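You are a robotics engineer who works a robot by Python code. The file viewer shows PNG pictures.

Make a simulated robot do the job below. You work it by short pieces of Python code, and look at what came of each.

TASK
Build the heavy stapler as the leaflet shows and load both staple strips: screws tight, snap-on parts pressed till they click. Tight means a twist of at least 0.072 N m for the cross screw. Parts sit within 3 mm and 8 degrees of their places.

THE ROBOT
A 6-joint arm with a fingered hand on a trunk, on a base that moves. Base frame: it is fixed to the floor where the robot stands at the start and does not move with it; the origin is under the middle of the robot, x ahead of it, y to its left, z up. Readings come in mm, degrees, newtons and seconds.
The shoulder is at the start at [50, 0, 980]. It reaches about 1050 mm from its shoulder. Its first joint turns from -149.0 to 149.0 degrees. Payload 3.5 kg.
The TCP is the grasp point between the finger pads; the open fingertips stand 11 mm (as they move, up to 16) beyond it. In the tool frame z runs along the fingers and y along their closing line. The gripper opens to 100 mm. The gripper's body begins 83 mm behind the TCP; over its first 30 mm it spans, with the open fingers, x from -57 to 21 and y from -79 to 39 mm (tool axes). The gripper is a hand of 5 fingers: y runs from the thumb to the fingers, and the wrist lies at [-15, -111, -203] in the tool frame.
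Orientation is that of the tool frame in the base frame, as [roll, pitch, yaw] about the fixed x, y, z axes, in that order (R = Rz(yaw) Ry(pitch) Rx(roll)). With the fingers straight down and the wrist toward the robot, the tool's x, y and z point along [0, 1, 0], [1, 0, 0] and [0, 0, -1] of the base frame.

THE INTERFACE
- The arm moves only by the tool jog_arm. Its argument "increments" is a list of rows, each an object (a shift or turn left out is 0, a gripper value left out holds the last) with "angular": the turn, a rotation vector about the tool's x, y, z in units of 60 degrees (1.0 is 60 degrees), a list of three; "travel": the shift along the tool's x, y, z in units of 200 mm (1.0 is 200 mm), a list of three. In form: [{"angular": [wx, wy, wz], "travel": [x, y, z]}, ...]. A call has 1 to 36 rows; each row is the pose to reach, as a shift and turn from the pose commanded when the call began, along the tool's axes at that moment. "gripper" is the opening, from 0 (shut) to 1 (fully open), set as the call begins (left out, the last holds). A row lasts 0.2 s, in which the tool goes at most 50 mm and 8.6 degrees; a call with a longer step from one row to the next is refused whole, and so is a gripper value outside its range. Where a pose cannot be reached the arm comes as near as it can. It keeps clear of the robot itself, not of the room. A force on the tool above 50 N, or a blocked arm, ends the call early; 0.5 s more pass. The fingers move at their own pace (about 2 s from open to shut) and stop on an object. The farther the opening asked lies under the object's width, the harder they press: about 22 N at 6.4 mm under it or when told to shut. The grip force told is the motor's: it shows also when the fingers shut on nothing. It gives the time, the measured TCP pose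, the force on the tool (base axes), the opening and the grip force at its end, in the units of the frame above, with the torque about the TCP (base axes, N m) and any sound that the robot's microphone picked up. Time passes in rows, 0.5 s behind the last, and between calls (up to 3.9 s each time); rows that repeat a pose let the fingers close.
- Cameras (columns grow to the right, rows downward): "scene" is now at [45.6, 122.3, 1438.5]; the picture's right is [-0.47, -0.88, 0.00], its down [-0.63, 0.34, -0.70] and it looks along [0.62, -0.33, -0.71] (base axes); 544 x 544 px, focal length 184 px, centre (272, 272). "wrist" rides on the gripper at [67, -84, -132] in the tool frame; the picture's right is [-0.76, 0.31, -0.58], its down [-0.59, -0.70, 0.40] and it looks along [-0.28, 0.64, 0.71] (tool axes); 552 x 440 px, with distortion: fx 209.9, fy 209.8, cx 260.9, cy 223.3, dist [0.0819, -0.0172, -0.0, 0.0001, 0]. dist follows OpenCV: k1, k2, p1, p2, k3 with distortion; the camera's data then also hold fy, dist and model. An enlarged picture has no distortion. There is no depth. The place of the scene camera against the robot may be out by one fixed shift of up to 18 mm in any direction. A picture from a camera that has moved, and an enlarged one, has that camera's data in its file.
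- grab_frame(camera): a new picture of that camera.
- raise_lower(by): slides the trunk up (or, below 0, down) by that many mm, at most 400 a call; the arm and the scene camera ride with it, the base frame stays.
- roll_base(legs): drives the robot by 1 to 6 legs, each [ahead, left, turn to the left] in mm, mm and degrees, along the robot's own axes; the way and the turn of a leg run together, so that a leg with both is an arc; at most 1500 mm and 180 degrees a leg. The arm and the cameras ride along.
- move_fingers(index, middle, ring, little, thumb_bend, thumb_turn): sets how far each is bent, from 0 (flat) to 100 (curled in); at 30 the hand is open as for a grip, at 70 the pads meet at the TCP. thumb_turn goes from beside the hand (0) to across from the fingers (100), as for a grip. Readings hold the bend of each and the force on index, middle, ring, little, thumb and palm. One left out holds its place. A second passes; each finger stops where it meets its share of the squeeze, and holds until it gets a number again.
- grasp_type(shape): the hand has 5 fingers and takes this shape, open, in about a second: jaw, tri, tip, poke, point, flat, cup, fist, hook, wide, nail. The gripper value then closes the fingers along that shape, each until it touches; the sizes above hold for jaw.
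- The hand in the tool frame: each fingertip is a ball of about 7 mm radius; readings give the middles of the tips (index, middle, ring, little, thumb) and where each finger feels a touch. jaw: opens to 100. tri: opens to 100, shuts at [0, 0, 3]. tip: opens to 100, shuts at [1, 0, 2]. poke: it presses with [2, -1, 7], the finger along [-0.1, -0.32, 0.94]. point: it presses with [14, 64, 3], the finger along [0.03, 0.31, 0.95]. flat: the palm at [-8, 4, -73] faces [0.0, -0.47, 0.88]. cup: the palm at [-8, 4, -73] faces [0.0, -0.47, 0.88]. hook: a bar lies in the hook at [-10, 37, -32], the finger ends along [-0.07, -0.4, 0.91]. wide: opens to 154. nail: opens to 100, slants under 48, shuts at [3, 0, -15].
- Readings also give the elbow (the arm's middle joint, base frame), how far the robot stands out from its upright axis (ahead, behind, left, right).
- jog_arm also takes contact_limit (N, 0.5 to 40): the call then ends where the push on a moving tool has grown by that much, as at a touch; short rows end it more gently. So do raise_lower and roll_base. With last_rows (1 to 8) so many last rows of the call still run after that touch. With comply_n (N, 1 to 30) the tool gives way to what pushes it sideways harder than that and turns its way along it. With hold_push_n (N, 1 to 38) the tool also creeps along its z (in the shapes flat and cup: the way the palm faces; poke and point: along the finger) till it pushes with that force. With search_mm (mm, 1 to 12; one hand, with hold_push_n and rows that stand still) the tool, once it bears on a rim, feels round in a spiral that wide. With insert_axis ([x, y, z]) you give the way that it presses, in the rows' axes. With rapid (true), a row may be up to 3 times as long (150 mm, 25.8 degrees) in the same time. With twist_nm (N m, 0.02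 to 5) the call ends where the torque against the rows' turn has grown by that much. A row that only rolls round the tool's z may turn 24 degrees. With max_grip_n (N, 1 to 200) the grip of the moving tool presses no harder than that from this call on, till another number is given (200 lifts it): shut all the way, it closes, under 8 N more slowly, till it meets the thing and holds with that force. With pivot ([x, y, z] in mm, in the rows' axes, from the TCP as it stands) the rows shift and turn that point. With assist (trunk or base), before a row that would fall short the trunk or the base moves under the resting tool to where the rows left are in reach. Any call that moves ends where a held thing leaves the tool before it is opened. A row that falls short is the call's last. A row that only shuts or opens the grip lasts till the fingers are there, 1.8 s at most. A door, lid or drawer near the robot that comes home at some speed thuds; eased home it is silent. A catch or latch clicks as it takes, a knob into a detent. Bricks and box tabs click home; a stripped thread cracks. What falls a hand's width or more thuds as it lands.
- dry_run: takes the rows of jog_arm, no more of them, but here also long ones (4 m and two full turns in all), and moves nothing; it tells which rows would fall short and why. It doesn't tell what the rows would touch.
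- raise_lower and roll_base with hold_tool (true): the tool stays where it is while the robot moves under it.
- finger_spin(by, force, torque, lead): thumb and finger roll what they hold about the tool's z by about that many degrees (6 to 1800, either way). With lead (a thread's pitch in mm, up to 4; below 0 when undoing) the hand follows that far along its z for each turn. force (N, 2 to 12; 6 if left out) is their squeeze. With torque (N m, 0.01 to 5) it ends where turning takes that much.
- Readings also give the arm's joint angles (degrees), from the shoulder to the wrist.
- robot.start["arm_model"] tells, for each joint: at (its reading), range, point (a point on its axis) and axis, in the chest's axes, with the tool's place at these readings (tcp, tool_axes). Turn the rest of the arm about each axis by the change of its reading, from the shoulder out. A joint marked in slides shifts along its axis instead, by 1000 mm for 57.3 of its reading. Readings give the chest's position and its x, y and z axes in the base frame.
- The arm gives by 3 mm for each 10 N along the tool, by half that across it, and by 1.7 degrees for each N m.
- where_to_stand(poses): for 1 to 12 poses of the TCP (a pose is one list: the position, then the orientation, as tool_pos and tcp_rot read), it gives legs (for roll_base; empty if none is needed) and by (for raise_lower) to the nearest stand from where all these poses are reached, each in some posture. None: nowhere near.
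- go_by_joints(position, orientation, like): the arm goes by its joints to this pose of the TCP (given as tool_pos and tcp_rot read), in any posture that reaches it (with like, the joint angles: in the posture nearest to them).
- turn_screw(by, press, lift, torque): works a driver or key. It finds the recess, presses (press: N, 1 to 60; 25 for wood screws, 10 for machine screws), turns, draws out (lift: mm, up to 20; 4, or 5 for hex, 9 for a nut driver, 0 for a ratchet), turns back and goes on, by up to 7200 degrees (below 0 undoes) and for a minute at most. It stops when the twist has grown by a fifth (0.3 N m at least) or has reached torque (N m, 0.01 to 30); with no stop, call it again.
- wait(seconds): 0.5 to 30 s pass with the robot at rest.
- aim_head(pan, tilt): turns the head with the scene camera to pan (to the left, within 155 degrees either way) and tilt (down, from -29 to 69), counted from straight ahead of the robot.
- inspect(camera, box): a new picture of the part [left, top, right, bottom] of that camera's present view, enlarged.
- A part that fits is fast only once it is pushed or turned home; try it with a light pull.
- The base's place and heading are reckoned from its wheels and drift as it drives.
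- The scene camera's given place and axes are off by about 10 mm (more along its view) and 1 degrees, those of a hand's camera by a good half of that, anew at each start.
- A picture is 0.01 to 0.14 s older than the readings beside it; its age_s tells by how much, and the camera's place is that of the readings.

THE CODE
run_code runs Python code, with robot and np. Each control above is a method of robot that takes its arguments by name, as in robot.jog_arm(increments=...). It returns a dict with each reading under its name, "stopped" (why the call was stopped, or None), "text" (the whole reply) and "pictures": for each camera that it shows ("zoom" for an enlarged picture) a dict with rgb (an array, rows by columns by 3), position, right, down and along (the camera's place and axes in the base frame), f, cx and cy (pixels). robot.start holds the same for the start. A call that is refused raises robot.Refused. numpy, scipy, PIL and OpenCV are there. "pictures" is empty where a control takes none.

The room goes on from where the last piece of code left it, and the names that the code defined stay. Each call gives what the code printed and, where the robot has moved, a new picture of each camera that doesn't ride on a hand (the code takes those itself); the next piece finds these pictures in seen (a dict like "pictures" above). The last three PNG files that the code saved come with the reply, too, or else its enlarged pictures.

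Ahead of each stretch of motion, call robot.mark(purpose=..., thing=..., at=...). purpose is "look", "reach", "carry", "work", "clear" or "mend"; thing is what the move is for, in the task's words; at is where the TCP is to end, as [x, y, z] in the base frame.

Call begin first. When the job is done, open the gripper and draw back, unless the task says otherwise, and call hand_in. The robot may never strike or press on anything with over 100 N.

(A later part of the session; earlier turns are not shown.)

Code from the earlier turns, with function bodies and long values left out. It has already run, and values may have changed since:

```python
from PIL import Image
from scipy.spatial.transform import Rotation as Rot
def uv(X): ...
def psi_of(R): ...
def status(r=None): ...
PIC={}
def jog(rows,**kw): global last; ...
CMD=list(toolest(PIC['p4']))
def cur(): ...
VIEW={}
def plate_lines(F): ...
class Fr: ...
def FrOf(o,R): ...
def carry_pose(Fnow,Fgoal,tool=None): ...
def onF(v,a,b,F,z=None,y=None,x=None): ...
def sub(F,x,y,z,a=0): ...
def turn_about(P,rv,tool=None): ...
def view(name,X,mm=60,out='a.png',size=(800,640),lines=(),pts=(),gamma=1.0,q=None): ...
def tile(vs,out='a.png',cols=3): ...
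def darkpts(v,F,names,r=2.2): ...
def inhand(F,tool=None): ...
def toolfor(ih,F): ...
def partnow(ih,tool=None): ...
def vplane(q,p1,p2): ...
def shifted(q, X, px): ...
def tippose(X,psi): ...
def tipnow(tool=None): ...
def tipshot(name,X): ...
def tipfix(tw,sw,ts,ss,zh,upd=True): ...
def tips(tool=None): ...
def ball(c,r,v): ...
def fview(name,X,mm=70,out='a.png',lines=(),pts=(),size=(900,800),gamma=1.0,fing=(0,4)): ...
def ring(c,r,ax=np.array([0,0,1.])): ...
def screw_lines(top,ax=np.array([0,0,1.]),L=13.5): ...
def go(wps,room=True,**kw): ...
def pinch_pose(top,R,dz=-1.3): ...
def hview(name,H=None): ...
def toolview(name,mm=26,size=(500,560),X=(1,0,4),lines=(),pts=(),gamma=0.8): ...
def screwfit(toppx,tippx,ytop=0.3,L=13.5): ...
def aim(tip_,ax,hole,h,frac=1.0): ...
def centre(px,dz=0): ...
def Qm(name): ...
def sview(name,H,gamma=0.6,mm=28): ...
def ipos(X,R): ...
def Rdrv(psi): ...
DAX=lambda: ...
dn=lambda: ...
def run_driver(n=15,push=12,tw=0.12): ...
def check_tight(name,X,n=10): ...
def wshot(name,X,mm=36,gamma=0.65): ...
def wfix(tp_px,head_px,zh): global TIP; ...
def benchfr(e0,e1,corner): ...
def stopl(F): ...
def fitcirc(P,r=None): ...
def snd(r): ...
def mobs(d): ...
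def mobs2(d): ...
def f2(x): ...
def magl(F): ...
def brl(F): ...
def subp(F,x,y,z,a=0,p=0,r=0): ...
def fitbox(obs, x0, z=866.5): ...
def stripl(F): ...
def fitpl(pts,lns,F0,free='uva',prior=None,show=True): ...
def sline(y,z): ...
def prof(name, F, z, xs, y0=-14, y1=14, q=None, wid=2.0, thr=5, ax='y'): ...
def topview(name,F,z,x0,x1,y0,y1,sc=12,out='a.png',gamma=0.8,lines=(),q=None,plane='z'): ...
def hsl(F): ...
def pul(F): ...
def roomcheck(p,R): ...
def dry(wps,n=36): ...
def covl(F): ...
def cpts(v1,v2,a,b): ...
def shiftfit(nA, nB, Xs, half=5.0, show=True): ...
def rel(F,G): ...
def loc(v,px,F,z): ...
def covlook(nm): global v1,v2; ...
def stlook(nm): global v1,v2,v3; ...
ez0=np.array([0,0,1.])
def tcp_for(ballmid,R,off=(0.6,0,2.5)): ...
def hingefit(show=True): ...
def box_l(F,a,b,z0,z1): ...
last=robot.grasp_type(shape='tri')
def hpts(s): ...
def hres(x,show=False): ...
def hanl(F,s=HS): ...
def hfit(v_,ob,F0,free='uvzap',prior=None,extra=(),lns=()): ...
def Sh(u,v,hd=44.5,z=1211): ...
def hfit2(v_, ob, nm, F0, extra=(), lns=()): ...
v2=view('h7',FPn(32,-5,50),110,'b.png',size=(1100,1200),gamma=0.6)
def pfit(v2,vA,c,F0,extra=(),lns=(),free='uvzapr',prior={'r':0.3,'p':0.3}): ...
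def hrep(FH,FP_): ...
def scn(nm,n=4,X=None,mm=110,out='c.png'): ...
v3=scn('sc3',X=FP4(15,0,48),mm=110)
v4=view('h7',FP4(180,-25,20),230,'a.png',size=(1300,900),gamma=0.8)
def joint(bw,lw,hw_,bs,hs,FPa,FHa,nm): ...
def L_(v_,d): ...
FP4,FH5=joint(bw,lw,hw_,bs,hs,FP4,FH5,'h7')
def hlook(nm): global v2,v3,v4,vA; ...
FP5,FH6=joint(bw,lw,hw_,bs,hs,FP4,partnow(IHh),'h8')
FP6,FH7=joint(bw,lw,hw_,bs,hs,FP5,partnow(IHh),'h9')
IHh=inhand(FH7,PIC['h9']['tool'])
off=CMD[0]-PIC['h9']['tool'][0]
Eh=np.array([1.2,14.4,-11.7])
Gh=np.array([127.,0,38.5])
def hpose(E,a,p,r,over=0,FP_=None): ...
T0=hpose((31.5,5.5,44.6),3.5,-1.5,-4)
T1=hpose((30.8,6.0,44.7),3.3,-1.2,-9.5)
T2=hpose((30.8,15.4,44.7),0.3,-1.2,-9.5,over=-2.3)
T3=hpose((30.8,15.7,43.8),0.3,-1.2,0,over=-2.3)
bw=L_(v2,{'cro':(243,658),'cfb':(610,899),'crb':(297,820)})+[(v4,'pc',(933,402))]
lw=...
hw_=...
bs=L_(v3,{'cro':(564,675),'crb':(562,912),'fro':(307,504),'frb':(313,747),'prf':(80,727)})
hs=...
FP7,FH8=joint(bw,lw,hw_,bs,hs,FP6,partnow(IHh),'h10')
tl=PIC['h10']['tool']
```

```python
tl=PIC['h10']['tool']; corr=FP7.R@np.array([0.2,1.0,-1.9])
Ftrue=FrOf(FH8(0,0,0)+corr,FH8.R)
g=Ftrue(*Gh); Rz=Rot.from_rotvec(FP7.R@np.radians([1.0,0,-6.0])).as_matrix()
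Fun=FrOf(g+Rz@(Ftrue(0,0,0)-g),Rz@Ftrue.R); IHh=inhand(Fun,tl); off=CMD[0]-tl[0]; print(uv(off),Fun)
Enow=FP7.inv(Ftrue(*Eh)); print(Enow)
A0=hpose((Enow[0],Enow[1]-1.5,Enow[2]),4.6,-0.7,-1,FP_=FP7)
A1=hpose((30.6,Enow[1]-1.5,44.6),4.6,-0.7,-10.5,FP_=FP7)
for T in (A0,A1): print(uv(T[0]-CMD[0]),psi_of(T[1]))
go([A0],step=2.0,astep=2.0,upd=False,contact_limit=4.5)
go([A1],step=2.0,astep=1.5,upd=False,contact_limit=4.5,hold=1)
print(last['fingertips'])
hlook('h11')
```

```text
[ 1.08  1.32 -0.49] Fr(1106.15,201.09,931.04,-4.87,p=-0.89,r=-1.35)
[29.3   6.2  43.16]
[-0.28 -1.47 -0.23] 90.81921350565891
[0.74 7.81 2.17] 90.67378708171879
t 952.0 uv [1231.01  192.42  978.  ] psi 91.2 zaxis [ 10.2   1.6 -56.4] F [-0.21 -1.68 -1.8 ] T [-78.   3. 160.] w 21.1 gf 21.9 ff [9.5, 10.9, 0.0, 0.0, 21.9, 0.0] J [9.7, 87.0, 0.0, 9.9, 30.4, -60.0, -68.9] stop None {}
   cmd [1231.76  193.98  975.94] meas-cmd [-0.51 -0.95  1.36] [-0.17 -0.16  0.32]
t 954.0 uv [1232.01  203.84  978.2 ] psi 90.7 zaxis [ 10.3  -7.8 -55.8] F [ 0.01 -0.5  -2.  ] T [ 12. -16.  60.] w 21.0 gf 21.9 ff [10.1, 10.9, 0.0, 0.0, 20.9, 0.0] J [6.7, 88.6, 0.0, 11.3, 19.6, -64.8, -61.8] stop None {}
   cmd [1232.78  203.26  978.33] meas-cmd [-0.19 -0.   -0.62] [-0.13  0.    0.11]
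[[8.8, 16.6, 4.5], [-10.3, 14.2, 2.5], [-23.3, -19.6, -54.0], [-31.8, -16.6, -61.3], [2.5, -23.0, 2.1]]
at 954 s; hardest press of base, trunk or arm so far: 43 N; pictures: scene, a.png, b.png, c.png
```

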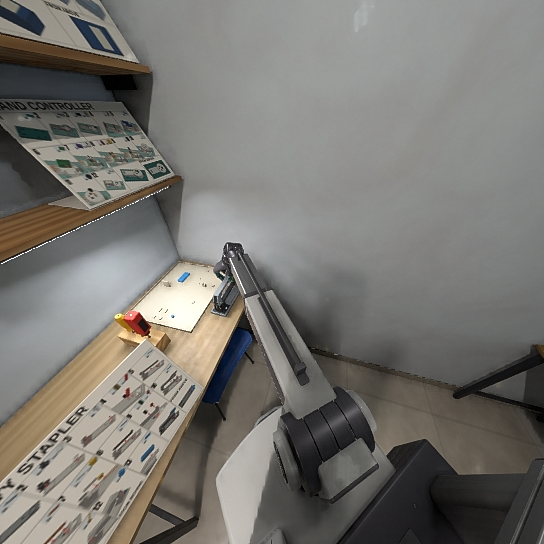

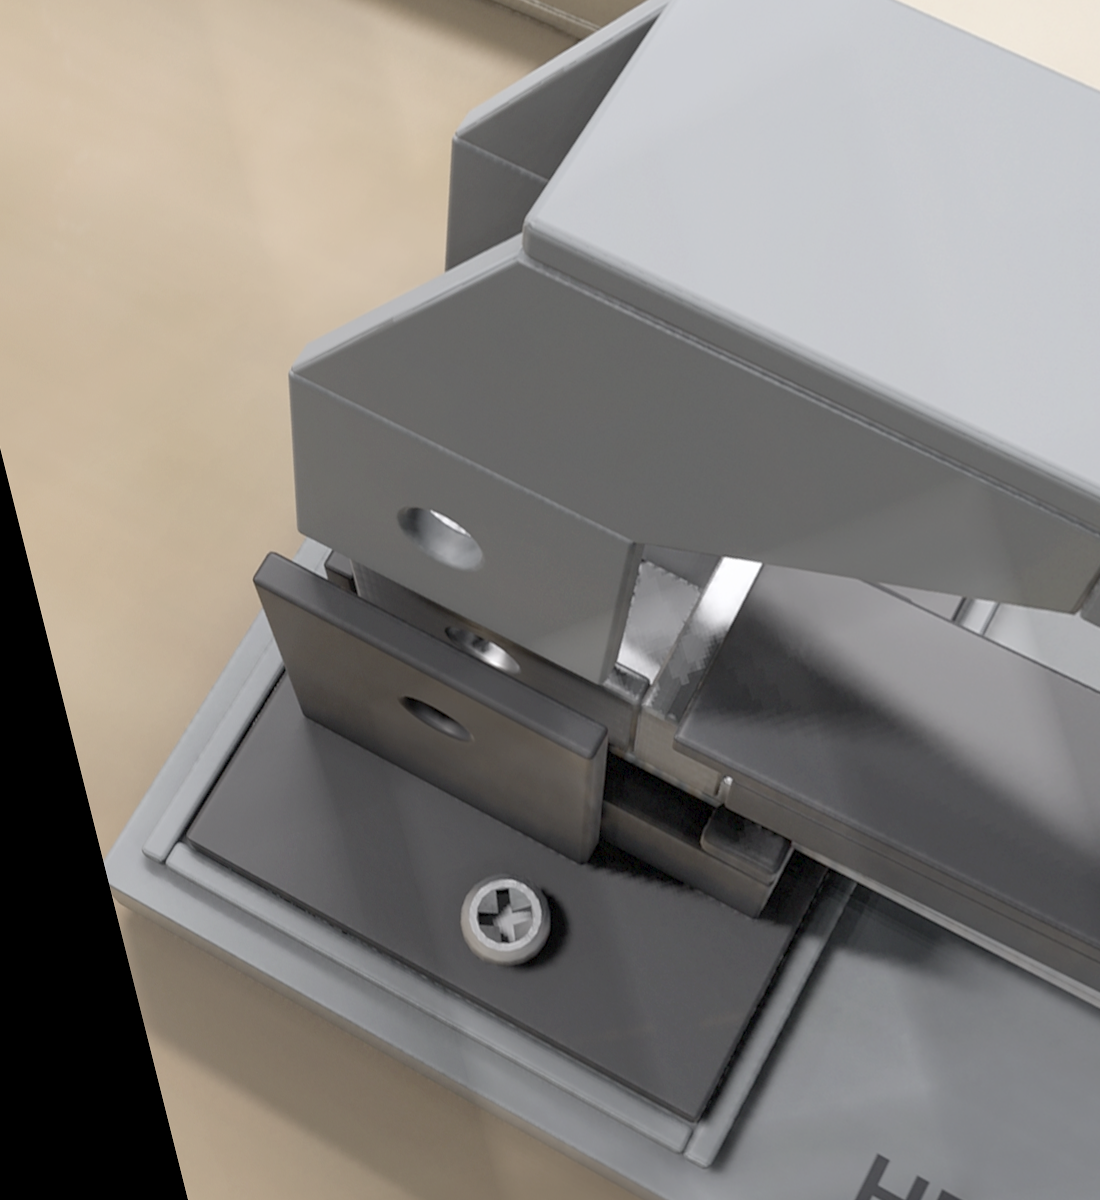

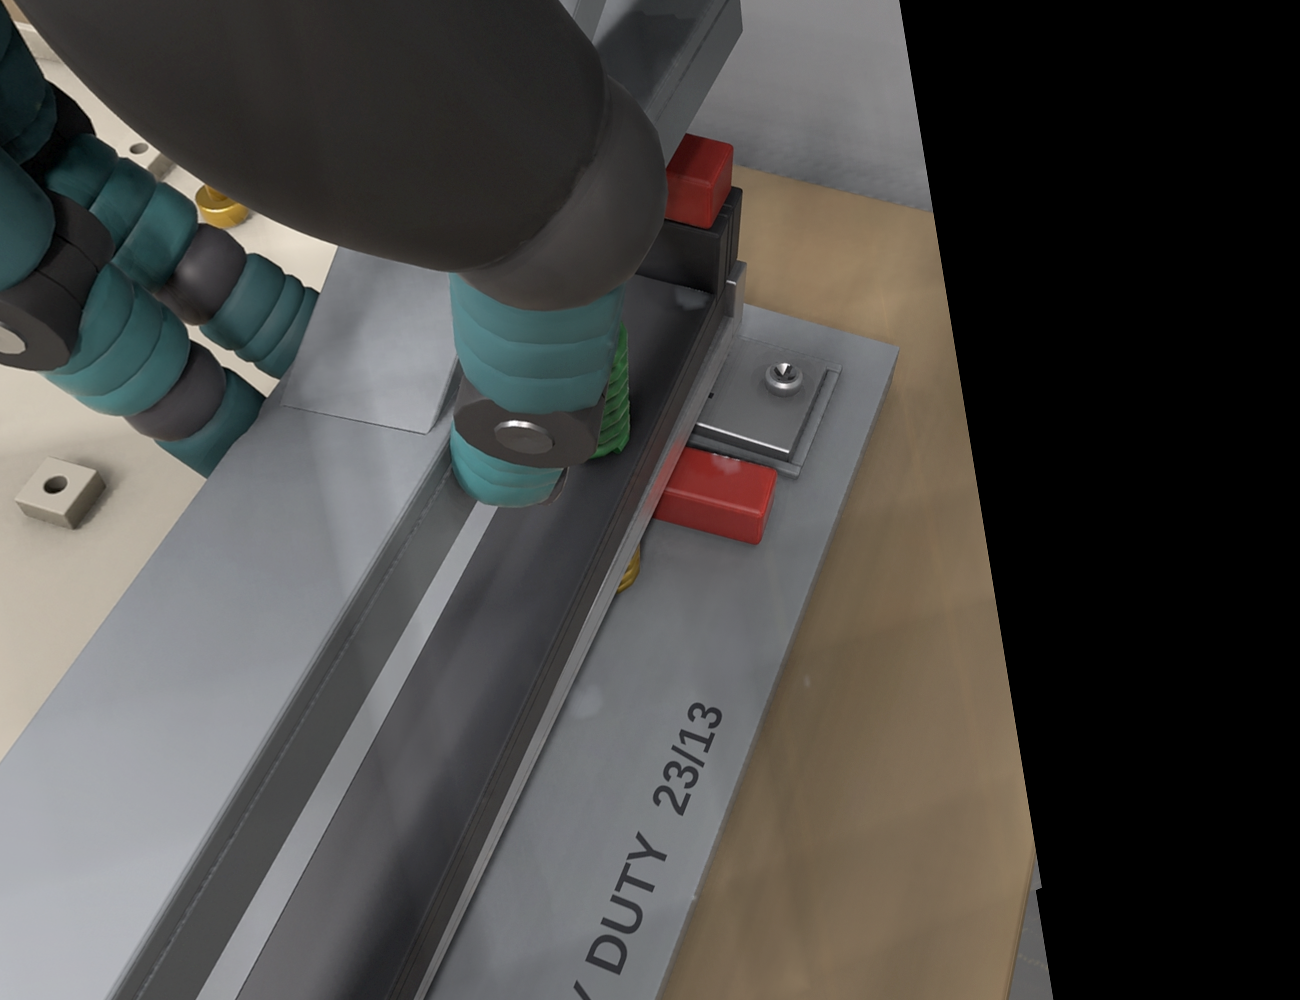

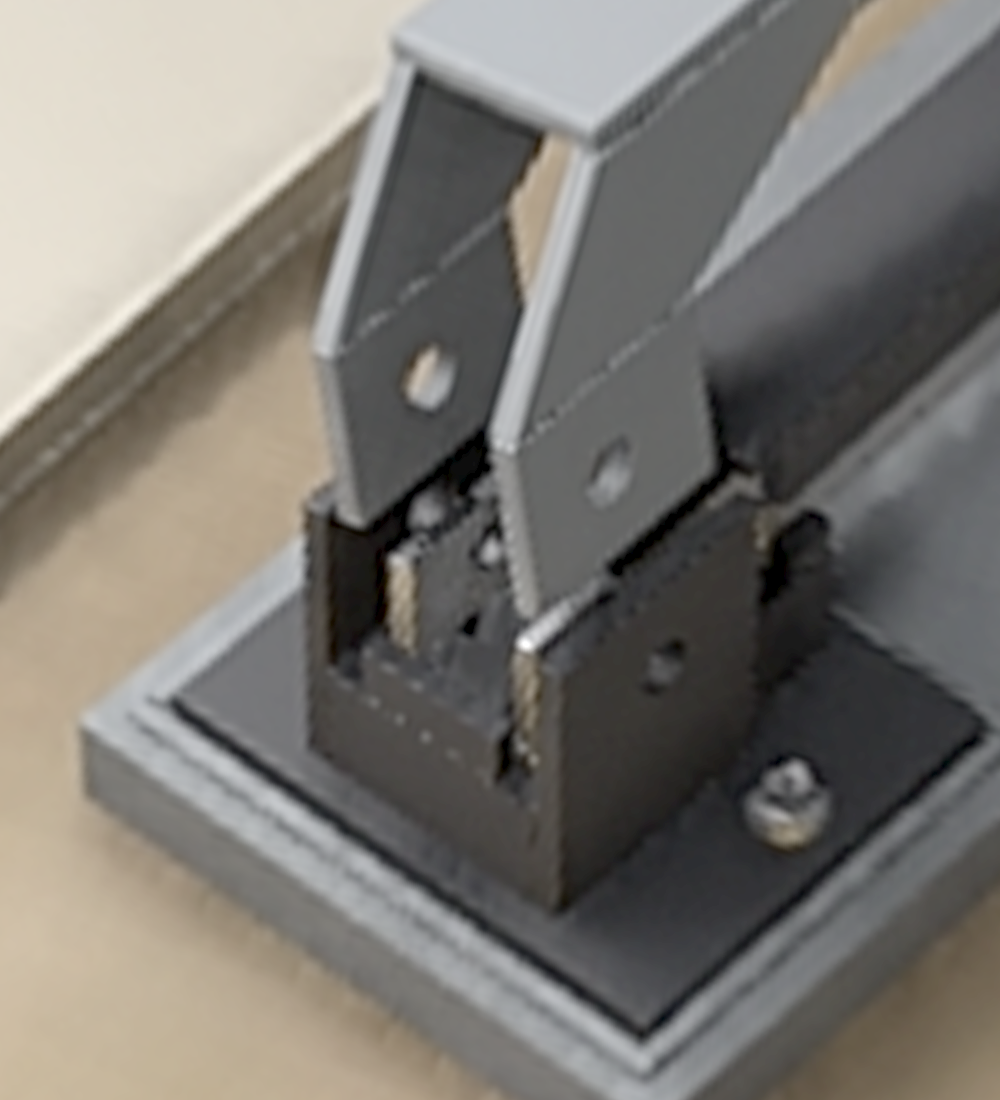

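```python
bw=L_(v2,{'cro':(253,581),'cri':(273,551),'cfo':(590,760),'cfi':(607,730),'hole':(436,719),'cfb':(584,863),'crb':(304,715)})+[(v4,'pc',(899,349))]
lw=[(v4,(0,-43.6,0),(288,-43.6,0),(648,999)),(v2,(0,-43.6,0),(288,-43.6,0),(111,886)),(v2,(0,-43.6,0),(0,43.6,0),(106,856)),(v2,(0,-43.6,0),(0,43.6,0),(305,541))]
hw_=L_(v2,{'erb':(298,531),'efb':(604,683),'hole':(440,538),'ert':(289,373),'eft':(632,544),'trn':(524,225),'fert':(453,137),'fsb':(1076,613)})+[(v4,'rfn',(428,433)),(v4,'rff',(283,405)),(v4,'cfb',(743,29))]
bs=L_(v3,{'cro':(564,675),'crb':(562,912),'fro':(307,504),'frb':(313,747),'prf':(80,727),'hole':(666,665)})
hs=L_(v3,{'erb':(540,620),'ferb':(364,531),'hole':(610,470),'fhole':(429,377),'ert':(514,455),'trn':(594,135),'trf':(391,39),'ferto':(314,346)})
FP8,FH9=joint(bw,lw,hw_,bs,hs,FP7,partnow(IHh),'h11')
print('far ear bottom',FP8.inv(FH9(-13.6,14.4,-11.7)).round(2),FP8.inv(FH9(16,14.4,-11.7)).round(2))
print('near ear inner bottom',FP8.inv(FH9(-13.6,-11.5,-11.7)).round(2),FP8.inv(FH9(16,-11.5,-11.7)).round(2))
print('mag ear',onF(v2,632,703,FP8,z=40.3),onF(v2,649,680,FP8,z=40.3),'hole',onF(v2,483,648,FP8,y=-10.6), 'cover',onF(v2,674,738,FP8,z=43.6))
```

```text
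Fr(1077.53,197.45,875.70,-2.92,p=-0.13,r=0.06) Fr(1105.11,198.31,935.38,-2.45,p=-1.03,r=-8.58)
[0.2 0.2 0.2 0.1 0.2 0.4 0.2 0.4 0.4 0.3 0.1 0.2 0.3 0.6 0.2 0.2 0.2 0.2
 0.3 0.4 0.7 0.  0.1 0.8 0.2 0.1 0.4 0.2 0.4 0.3 0.2 0.3 0.1] [ 0.9 -0.1 -0.4 -0.6] grip [128.8   1.5  38.6]
  handle x 0 [27.63  2.32 59.62]
  handle x 127 [154.61   3.39  61.62]
  handle x 170 [197.6    3.75  62.29]
  handle x 222 [249.6    4.19  63.11]
  ear bottoms [ 14.31 -13.78  50.01] [ 43.91 -13.53  50.47]
far ear bottom [14.14 14.69 45.68] [43.74 14.94 46.15]
near ear inner bottom [ 14.3  -10.91  49.57] [ 43.89 -10.67  50.04]
mag ear [ 45.52 -10.87  40.3 ] [45.84 -8.25 40.3 ] hole [ 29.85 -10.6   32.08] cover [ 50.59 -12.82  43.6 ]
at 954 s; hardest press of base, trunk or arm so far: 43 N; pictures: none, as the robot has not moved
```

```python
tl=PIC['h11']['tool']; corr=FP8.R@np.array([0.1,0.85,-1.5])
Ftrue=FrOf(FH9(0,0,0)+corr,FH9.R); IHh=inhand(Ftrue,tl); off=CMD[0]-tl[0]; print(uv(off),FP8.inv(Ftrue(*Eh)))
B0=hpose((30.8,15.7,43.4),0.0,-1.0,0,over=-0.3,FP_=FP8)
B1=hpose((30.8,13.1,43.2),0.6,-1.0,0,over=2.0,FP_=FP8)
B2=hpose((30.8,13.1,36.0),0.6,-1.0,0,over=2.0,FP_=FP8)
for T in (B0,B1,B2): print(uv(T[0]-CMD[0]),psi_of(T[1]))
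robot.mark(purpose='carry',thing='handle',at=(B2[0]-15*ez0).tolist())
go([B0,B1],step=2.0,astep=1.5,blend=0.3,upd=False,contact_limit=4.5)
go([B2],step=2.0,upd=False,contact_limit=4.0,hold=1)
print(last['fingertips'])
hlook('h12')
```

```text
[0. 0. 0.] [29.04 15.67 44.42]
[ 1.2  -9.45 -1.87] 90.0187388200954
[  1.12 -10.7   -2.07] 92.9187571965977
[  1.13 -10.69  -9.27] 92.9187571965977
t 956.4 uv [1233.61  193.31  976.2 ] psi 92.7 zaxis [ 10.9   1.4 -56.2] F [ 0.35  0.53 -2.5 ] T [  94.   10. -160.] w 21.0 gf 21.8 ff [11.3, 10.6, 0.0, 0.1, 21.0, 0.1] J [9.8, 87.0, 0.0, 10.0, 30.5, -60.5, -70.7] stop None {}
   cmd [1233.9   192.56  976.26] meas-cmd [-0.05  0.8  -0.25] [ 0.22 -0.05 -0.23]
t 957.8 uv [1232.79  191.28  968.5 ] psi 92.6 zaxis [ 10.9   1.4 -56.2] F [ 0.29  1.75 -1.9 ] T [  21.   54. -210.] w 21.0 gf 22.5 ff [11.8, 10.2, 0.0, 0.0, 20.7, 0.1] J [9.9, 86.4, 0.0, 10.0, 30.7, -60.0, -71.0] stop None {}
   cmd [1233.92  192.56  969.06] meas-cmd [-0.14 -0.92 -0.23] [ 0.2  -0.03 -0.39]
[[8.3, 15.9, 4.2], [-8.4, 15.1, 2.3], [-23.3, -19.6, -54.0], [-31.8, -16.6, -61.3], [2.7, -23.3, 2.8]]
at 958 s; hardest press of base, trunk or arm so far: 43 N; pictures: scene, a.png, b.png, c.png
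```

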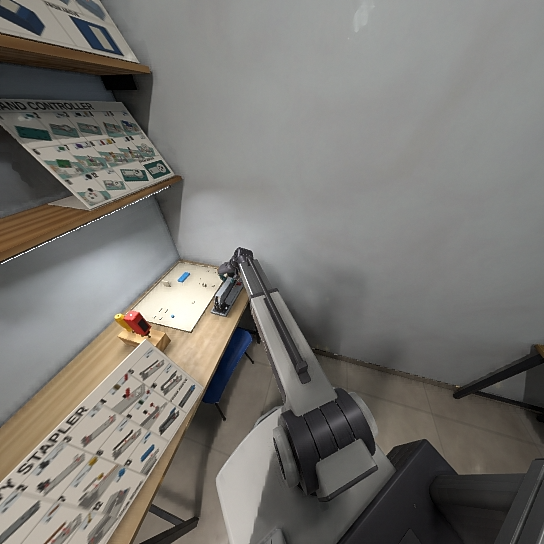

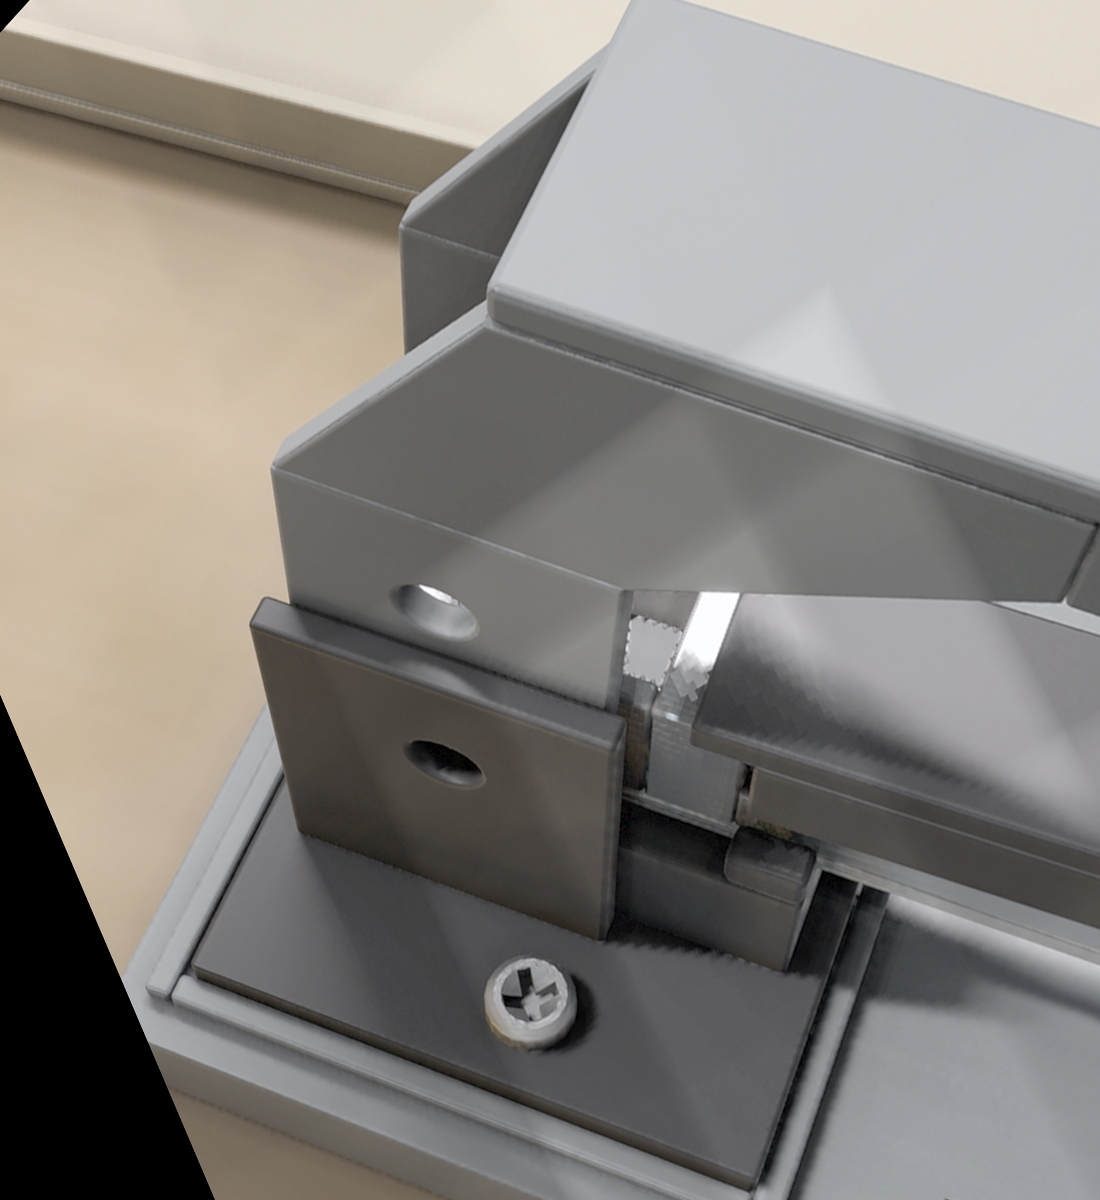

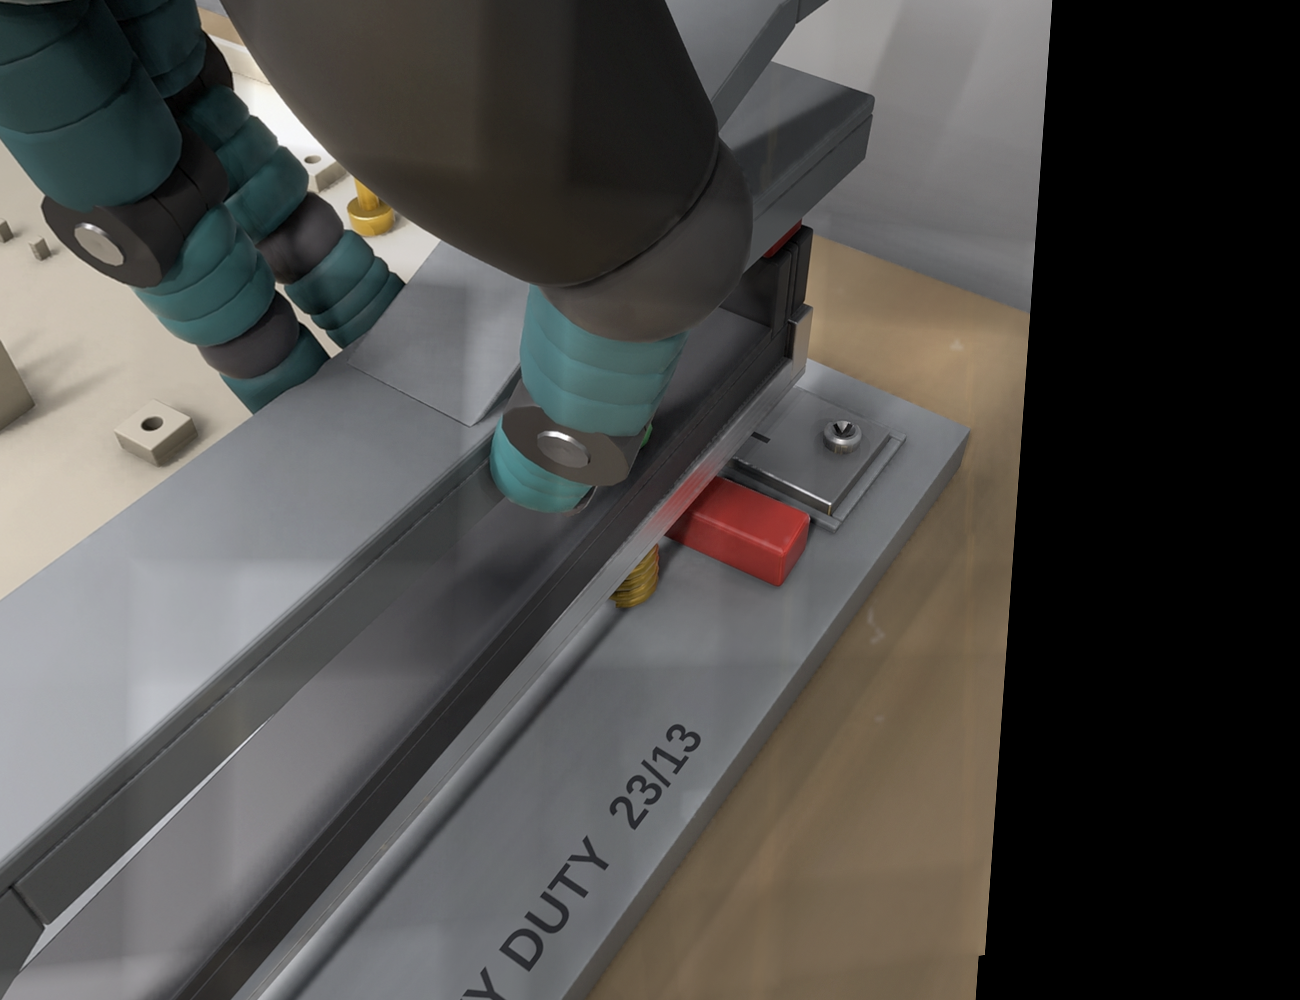

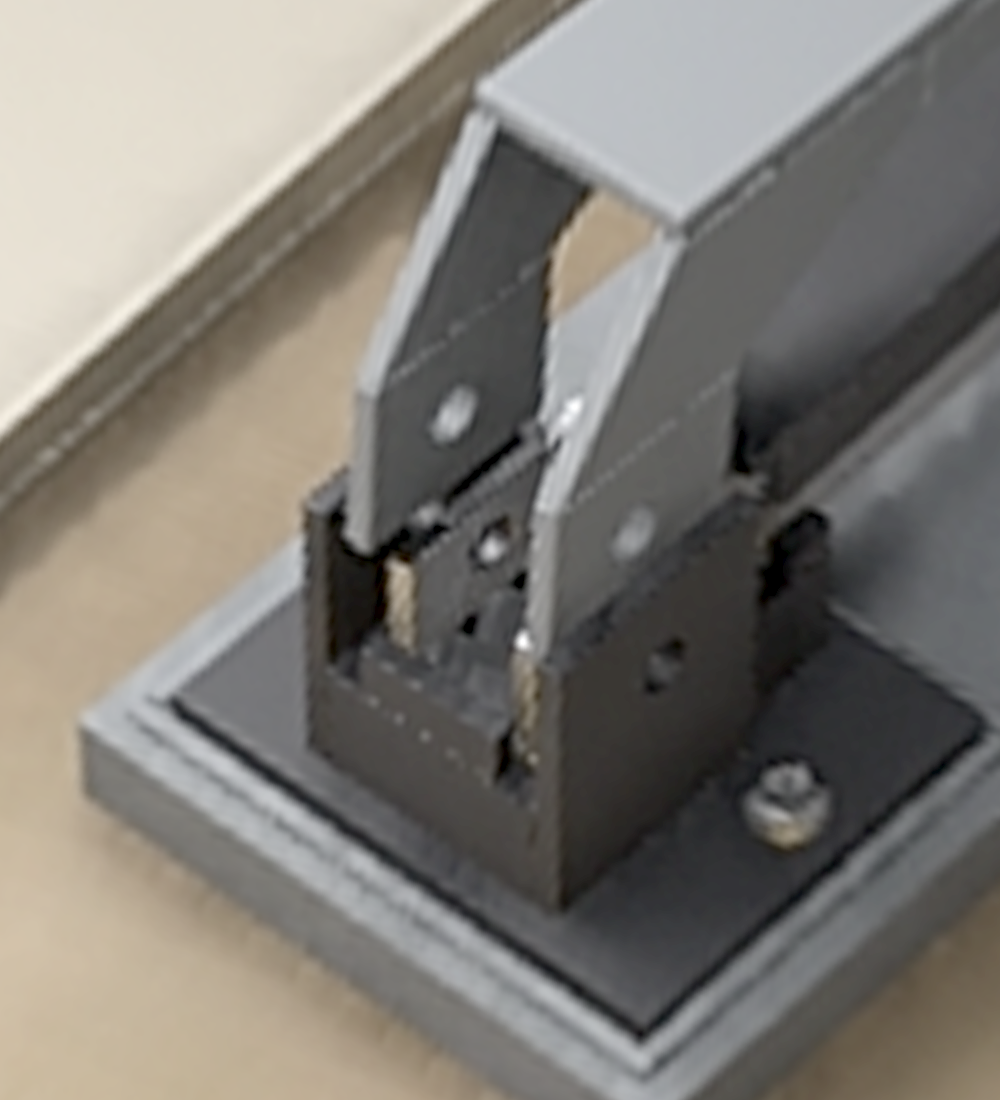

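```python
bw=L_(v2,{'cro':(249,626),'cri':(265,596),'cfo':(613,753),'cfi':(626,719),'hole':(445,765),'cfb':(602,941),'crb':(299,831)})+[(v4,'pc',(970,431))]
lw=[(v4,(0,-43.6,0),(288,-43.6,0),(562,999)),(v2,(0,-43.6,0),(288,-43.6,0),(147,1040)),(v2,(0,-43.6,0),(0,43.6,0),(124,979)),(v2,(0,-43.6,0),(0,43.6,0),(266,706))]
hw_=L_(v2,{'hole':(435,612),'ert':(271,468),'eft':(620,591),'trn':(487,290),'fert':(399,225),'fsb':(1066,601)})+[(v4,'rfn',(472,426)),(v4,'rff',(347,364)),(v4,'cfb',(865,157)),(v4,'cft',(875,98))]
bs=L_(v3,{'cro':(564,675),'crb':(562,912),'fro':(307,504),'frb':(313,747),'prf':(80,727),'hole':(666,665)})
hs=L_(v3,{'ferb':(374,556),'hole':(632,533),'fhole':(455,413),'ert':(556,516),'trn':(681,221),'trf':(475,91),'ferto':(355,389)})
FP9,FH10=joint(bw,lw,hw_,bs,hs,FP8,partnow(IHh),'h12')
print('front flange bottom',FP9.inv(FH10(222,0,32)).round(2),'mag ear',onF(v2,648,712,FP9,z=40.3),'cover',onF(v2,692,727,FP9,z=43.6))
print('guide top',onF(v4,812,230,FP9,z=59.4),'nose',onF(v4,812,310,FP9,z=40.5))
```

```text
Fr(1077.86,196.75,875.78,-2.93,p=-0.14,r=-0.24) Fr(1105.69,194.59,929.62,-2.89,p=1.32,r=0.33)
[0.4 0.3 0.2 0.4 0.2 0.4 0.3 0.2 0.1 0.2 0.2 0.3 0.5 0.2 0.3 0.3 0.5 0.5
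 0.4 0.6 0.  0.2 0.7 0.2 0.2 0.2 0.3 0.1 0.2 0.1 0.5] [-0.1  0.  -0.9 -0.7] grip [128.1   1.   39. ]
  handle x 0 [28.04 -0.95 53.77]
  handle x 127 [155.    -0.83  50.52]
  handle x 170 [197.98  -0.8   49.42]
  handle x 222 [249.96  -0.75  48.09]
  ear bottoms [ 14.15 -15.25  42.28] [ 43.74 -15.22  41.52]
front flange bottom [250.78  -1.06  80.07] mag ear [ 45.95 -10.82  40.3 ] cover [ 50.47 -12.49  43.6 ]
guide top [263.33  -6.12  59.4 ] nose [261.45  -9.27  40.5 ]
at 958 s; hardest press of base, trunk or arm so far: 43 N; pictures: none, as the robot has not moved
```

```python
tl=PIC['h12']['tool']; corr=FP9.R@np.array([0,-0.35,0.4])
Ftrue=FrOf(FH10(0,0,0)+corr,FH10.R); IHh=inhand(Ftrue,tl); off=CMD[0]-tl[0]; En=FP9.inv(Ftrue(*Eh)); print(uv(off),En)
C0=hpose((30.8,13.1,En[2]),0.6,1.3,0,over=-1.7,FP_=FP9)
C1=hpose((30.8,13.1,31.0),0.6,-1.2,0,over=-1.7,FP_=FP9)
for T in (C0,C1): print(uv(T[0]-CMD[0]),psi_of(T[1]))
go([C0],step=1.5,astep=1.0,upd=False,contact_limit=4.5)
go([C1],step=1.5,astep=0.7,upd=False,contact_limit=4.0,hold=1)
print(last['fingertips'])
hlook('h13')
```

```text
[0.14 0.92 0.23] [28.93 13.22 42.58]
[2.02 1.52 0.47] 91.3952308762655
[-0.29  1.59 -5.62] 91.41244008246579
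t 958.7 uv [1234.17  192.6   969.2 ] psi 91.0 zaxis [ 10.7   0.2 -56.3] F [-0.48  1.27 -1.2 ] T [  46.   23. -150.] w 20.7 gf 22.4 ff [10.5, 11.3, 0.0, 0.0, 20.9, 0.0] J [9.5, 86.5, 0.0, 10.1, 29.0, -59.5, -68.7] stop None {}
   cmd [1235.94  194.09  969.54] meas-cmd [-1.11 -0.85 -0.7 ] [-0.29  0.2  -0.37]
t 960.4 uv [1233.01  193.6   964.7 ] psi 91.3 zaxis [ 13.1   0.4 -55.8] F [-0.09  1.58 -0.7 ] T [  39.   31. -210.] w 20.9 gf 21.8 ff [11.6, 10.9, 0.0, 0.1, 21.0, 0.0] J [9.0, 85.9, 0.0, 9.7, 28.3, -57.2, -69.8] stop None {}
   cmd [1233.62  194.16  963.45] meas-cmd [-0.05 -0.85  0.7 ] [-0.01  0.38 -0.09]
[[8.3, 15.9, 4.2], [-8.4, 15.1, 2.3], [-23.3, -19.6, -54.0], [-31.8, -16.6, -61.3], [-0.5, -23.2, 3.0]]
at 960 s; hardest press of base, trunk or arm so far: 43 N; pictures: scene, a.png, b.png, c.png
```

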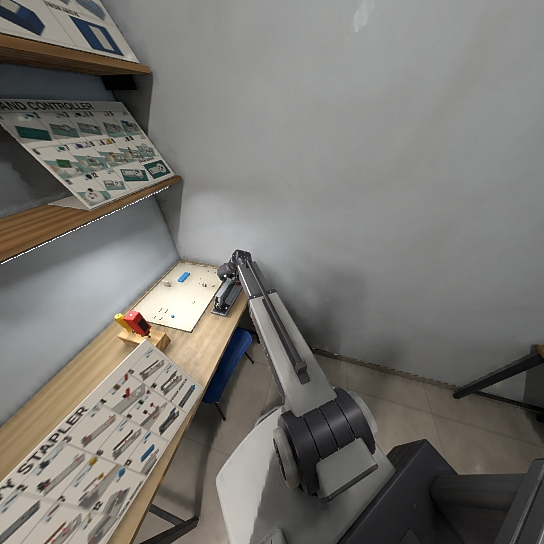

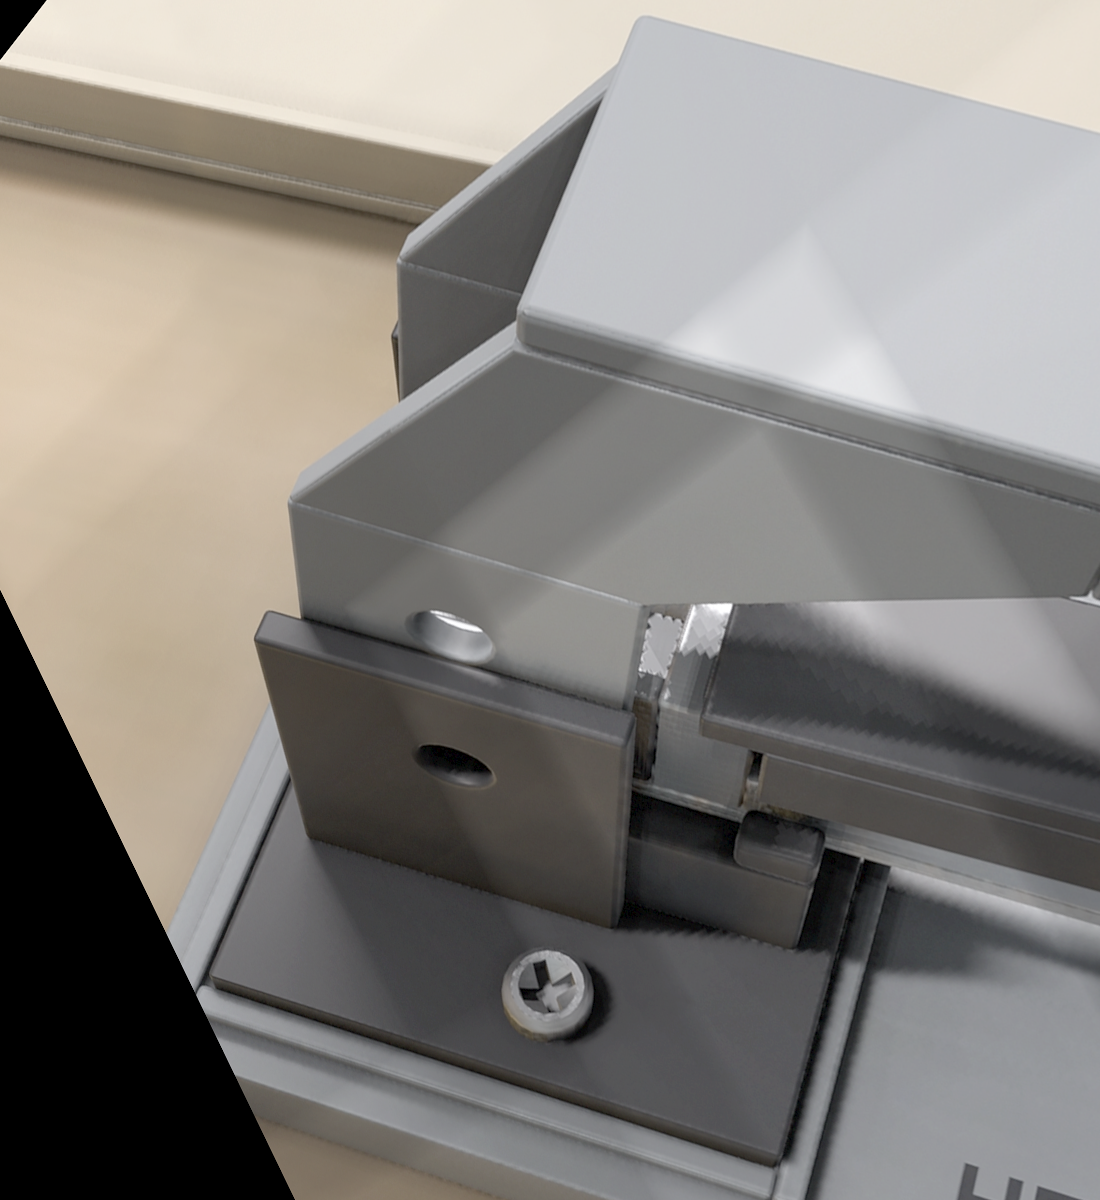

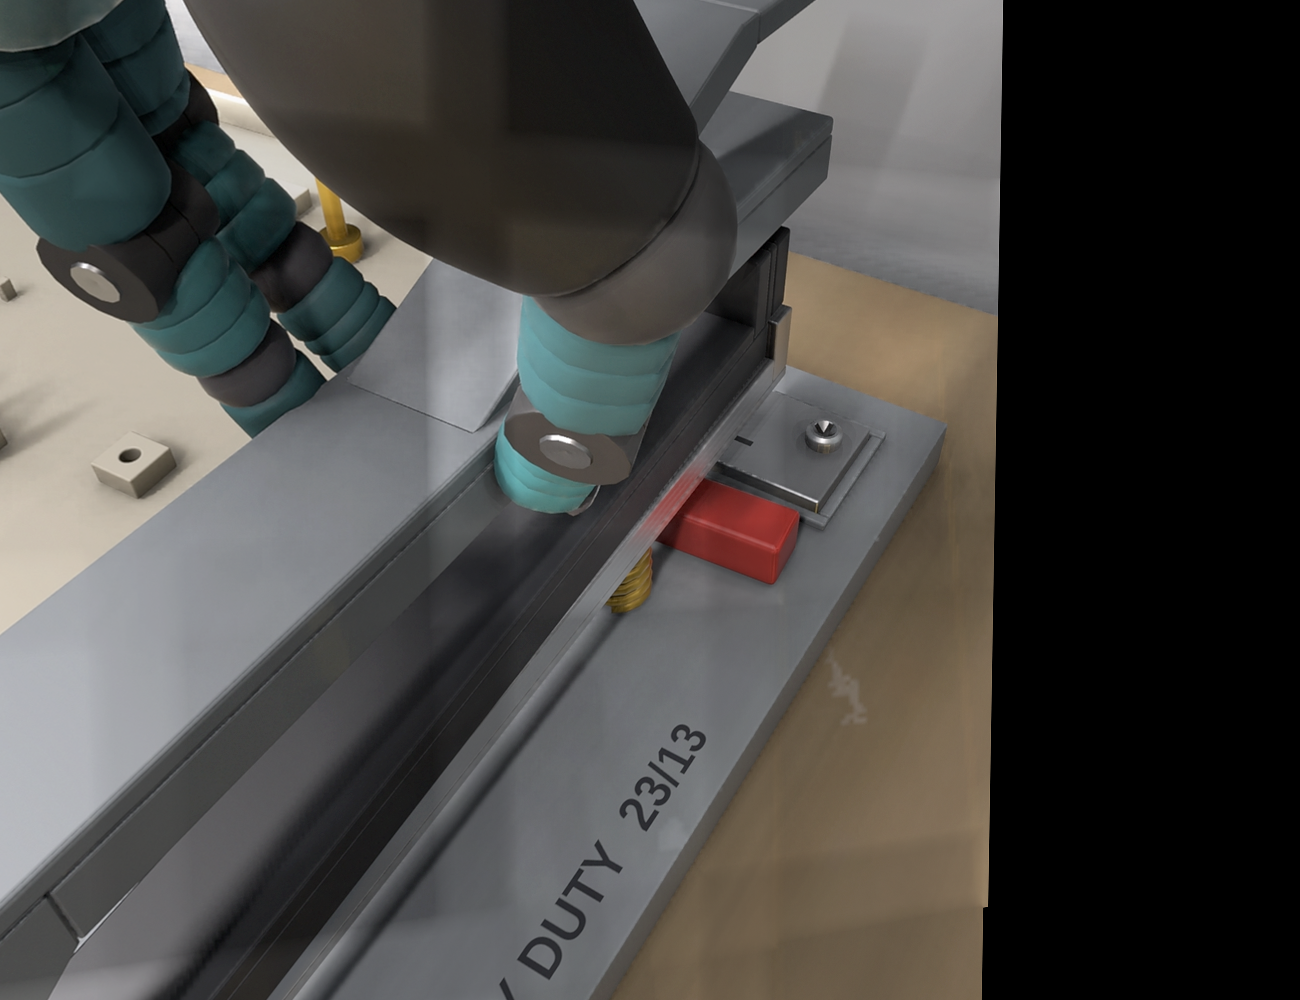

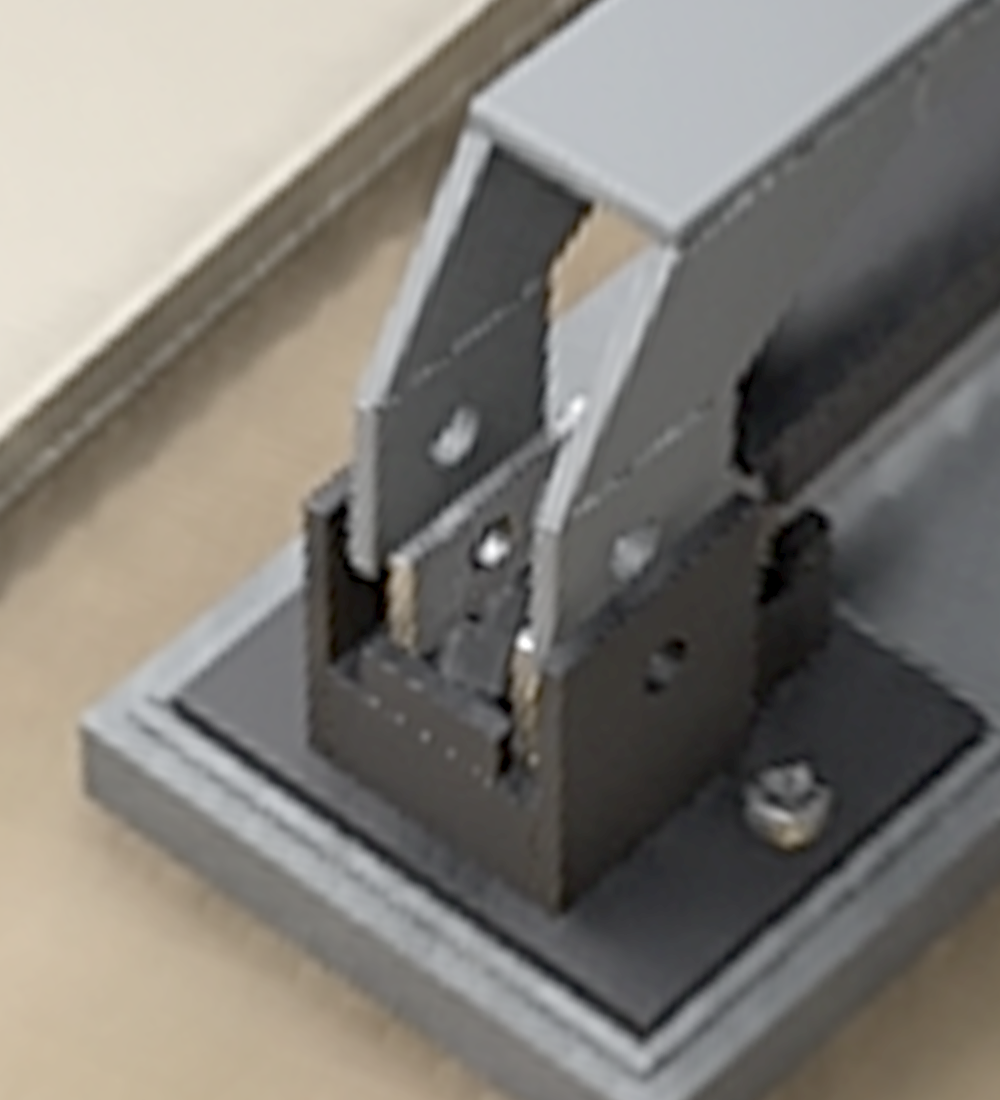

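```python
bw=L_(v2,{'cro':(254,641),'cri':(267,610),'cfo':(626,745),'cfi':(636,713),'hole':(455,766),'cfb':(613,928),'crb':(307,836)})+[(v4,'pc',(947,427))]
lw=[(v4,(0,-43.6,0),(288,-43.6,0),(588,999)),(v2,(0,-43.6,0),(288,-43.6,0),(224,1043)),(v2,(0,-43.6,0),(0,43.6,0),(168,929)),(v2,(0,-43.6,0),(0,43.6,0),(270,709))]
hw_=L_(v2,{'hole':(451,638),'ert':(289,500),'eft':(640,606),'trn':(517,312),'trf':(641,14),'fert':(397,261),'fsb':(1087,596)})+[(v4,'rfn',(476,432)),(v4,'rff',(347,381)),(v4,'cfb',(828,176)),(v4,'cft',(833,119))]
bs=L_(v3,{'cro':(564,675),'crb':(562,912),'fro':(307,504),'frb':(313,747),'prf':(80,727),'hole':(666,665)})
hs=L_(v3,{'ferb':(378,580),'hole':(634,552),'fhole':(455,436),'ert':(557,532),'trn':(677,238),'trf':(468,106),'ferto':(355,405)})
FP10,FH11=joint(bw,lw,hw_,bs,hs,FP9,partnow(IHh),'h13')
print('front flange bottom',FP10.inv(FH11(222,0,32)).round(2),FP10.inv(FH11(170,0,42.6)).round(2),FP10.inv(FH11(222,0,42.6)).round(2),'mag ear',onF(v2,660,704,FP10,z=40.3),'cover',onF(v2,701,718,FP10,z=43.6))
def yawhand(d,hold=3):
    p0,R0=CMD[0].copy(),CMD[1].copy(); g=p0+R0@np.array([0,-3.3,3.0]); Rz=Rot.from_rotvec([0,0,np.radians(d)]).as_matrix()
    go([(g+Rz@(p0-g),Rz@R0)],step=1.5,astep=1.5,upd=False,hold=hold,quiet=True); status(); print([ (k,v) for k,v in last.items() if 'mean' in k], last['fingertips'][0],last['fingertips'][1],last['fingertips'][4])
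yawhand(-2.6)
```

```text
Fr(1078.25,198.09,874.65,-3.08,p=-0.55,r=0.23) Fr(1106.29,195.62,924.98,-2.60,p=1.60,r=-1.17)
[0.5 0.4 0.1 0.3 0.3 0.4 0.7 0.1 0.3 0.1 0.3 0.3 0.4 0.3 0.2 0.4 0.4 0.6
 0.6 0.6 0.7 0.1 0.  0.9 0.3 0.3 0.2 0.4 0.1 0.3 0.2 0.2] [-0.4  1.9 -0.5 -0.7] grip [127.2   0.8  39. ]
  handle x 0 [28.61 -0.76 50.06]
  handle x 127 [155.52   0.29  45.27]
  handle x 170 [198.49   0.64  43.64]
  handle x 222 [250.45   1.07  41.68]
  ear bottoms [ 14.72 -15.56  39.23] [ 44.29 -15.31  38.11]
front flange bottom [251.65   1.86  73.65] [200.08   1.69  86.2 ] [252.05   2.12  84.24] mag ear [ 46.49 -10.85  40.3 ] cover [ 50.65 -12.7   43.6 ]
t 961.7 uv [1232.98  193.96  964.5 ] psi 88.7 zaxis [ 13.3  -0.2 -55.7] F [-0.13  0.66 -2.2 ] T [  54.   93. -190.] w 20.9 gf 22.2 ff [10.6, 11.3, 0.0, 0.1, 20.7, 0.1] J [8.6, 85.9, 0.0, 9.5, 26.7, -55.6, -66.8] stop None {}
[('mean force', [0.57, 0.73, -1.83])] [8.3, 15.9, 4.2] [-8.8, 16.2, 2.5] [-1.2, -21.3, 3.0]
at 962 s; hardest press of base, trunk or arm so far: 43 N; pictures: scene
```

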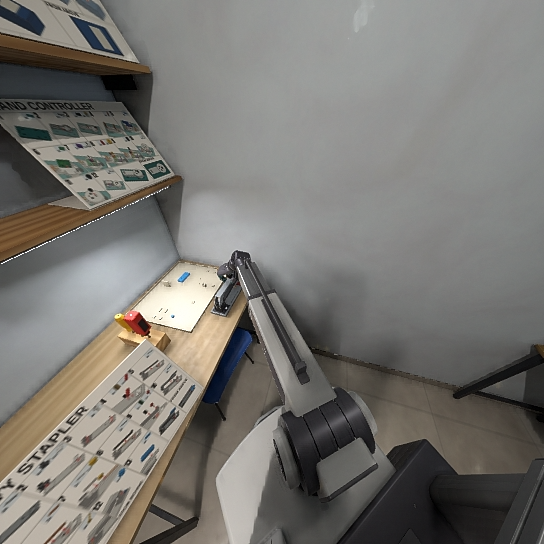

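```python
r=jog([{'travel':[0,0,0]}]*4,gripper=0.0,max_grip_n=8); status(); print(last['mean force'] if 'mean force' in last else None,last['fingertips'],last.get('touch'))
hlook('h14')
```

```text
t 963.0 uv [1233.12  193.94  964.5 ] psi 88.9 zaxis [ 13.2  -0.2 -55.8] F [-0.91  0.68 -2.5 ] T [  10.   20. -110.] w 21.8 gf 8.1 ff [5.6, 3.8, 0.1, 0.1, 8.6, 0.0] J [8.6, 85.9, 0.0, 9.5, 26.7, -55.6, -66.9] stop None {}
[0.55, 0.78, -1.84] [[8.3, 15.9, 4.2], [-7.9, 16.5, 2.8], [-23.0, -20.0, -55.4], [-31.9, -16.9, -63.1], [-1.1, -23.9, 2.9]] [[8.4, 10.9, 3.3], [-7.5, 10.8, 3.1], None, None, [-1.4, -18.3, 3.9]]
at 963 s; hardest press of base, trunk or arm so far: 43 N; pictures: scene, a.png, b.png, c.png
```

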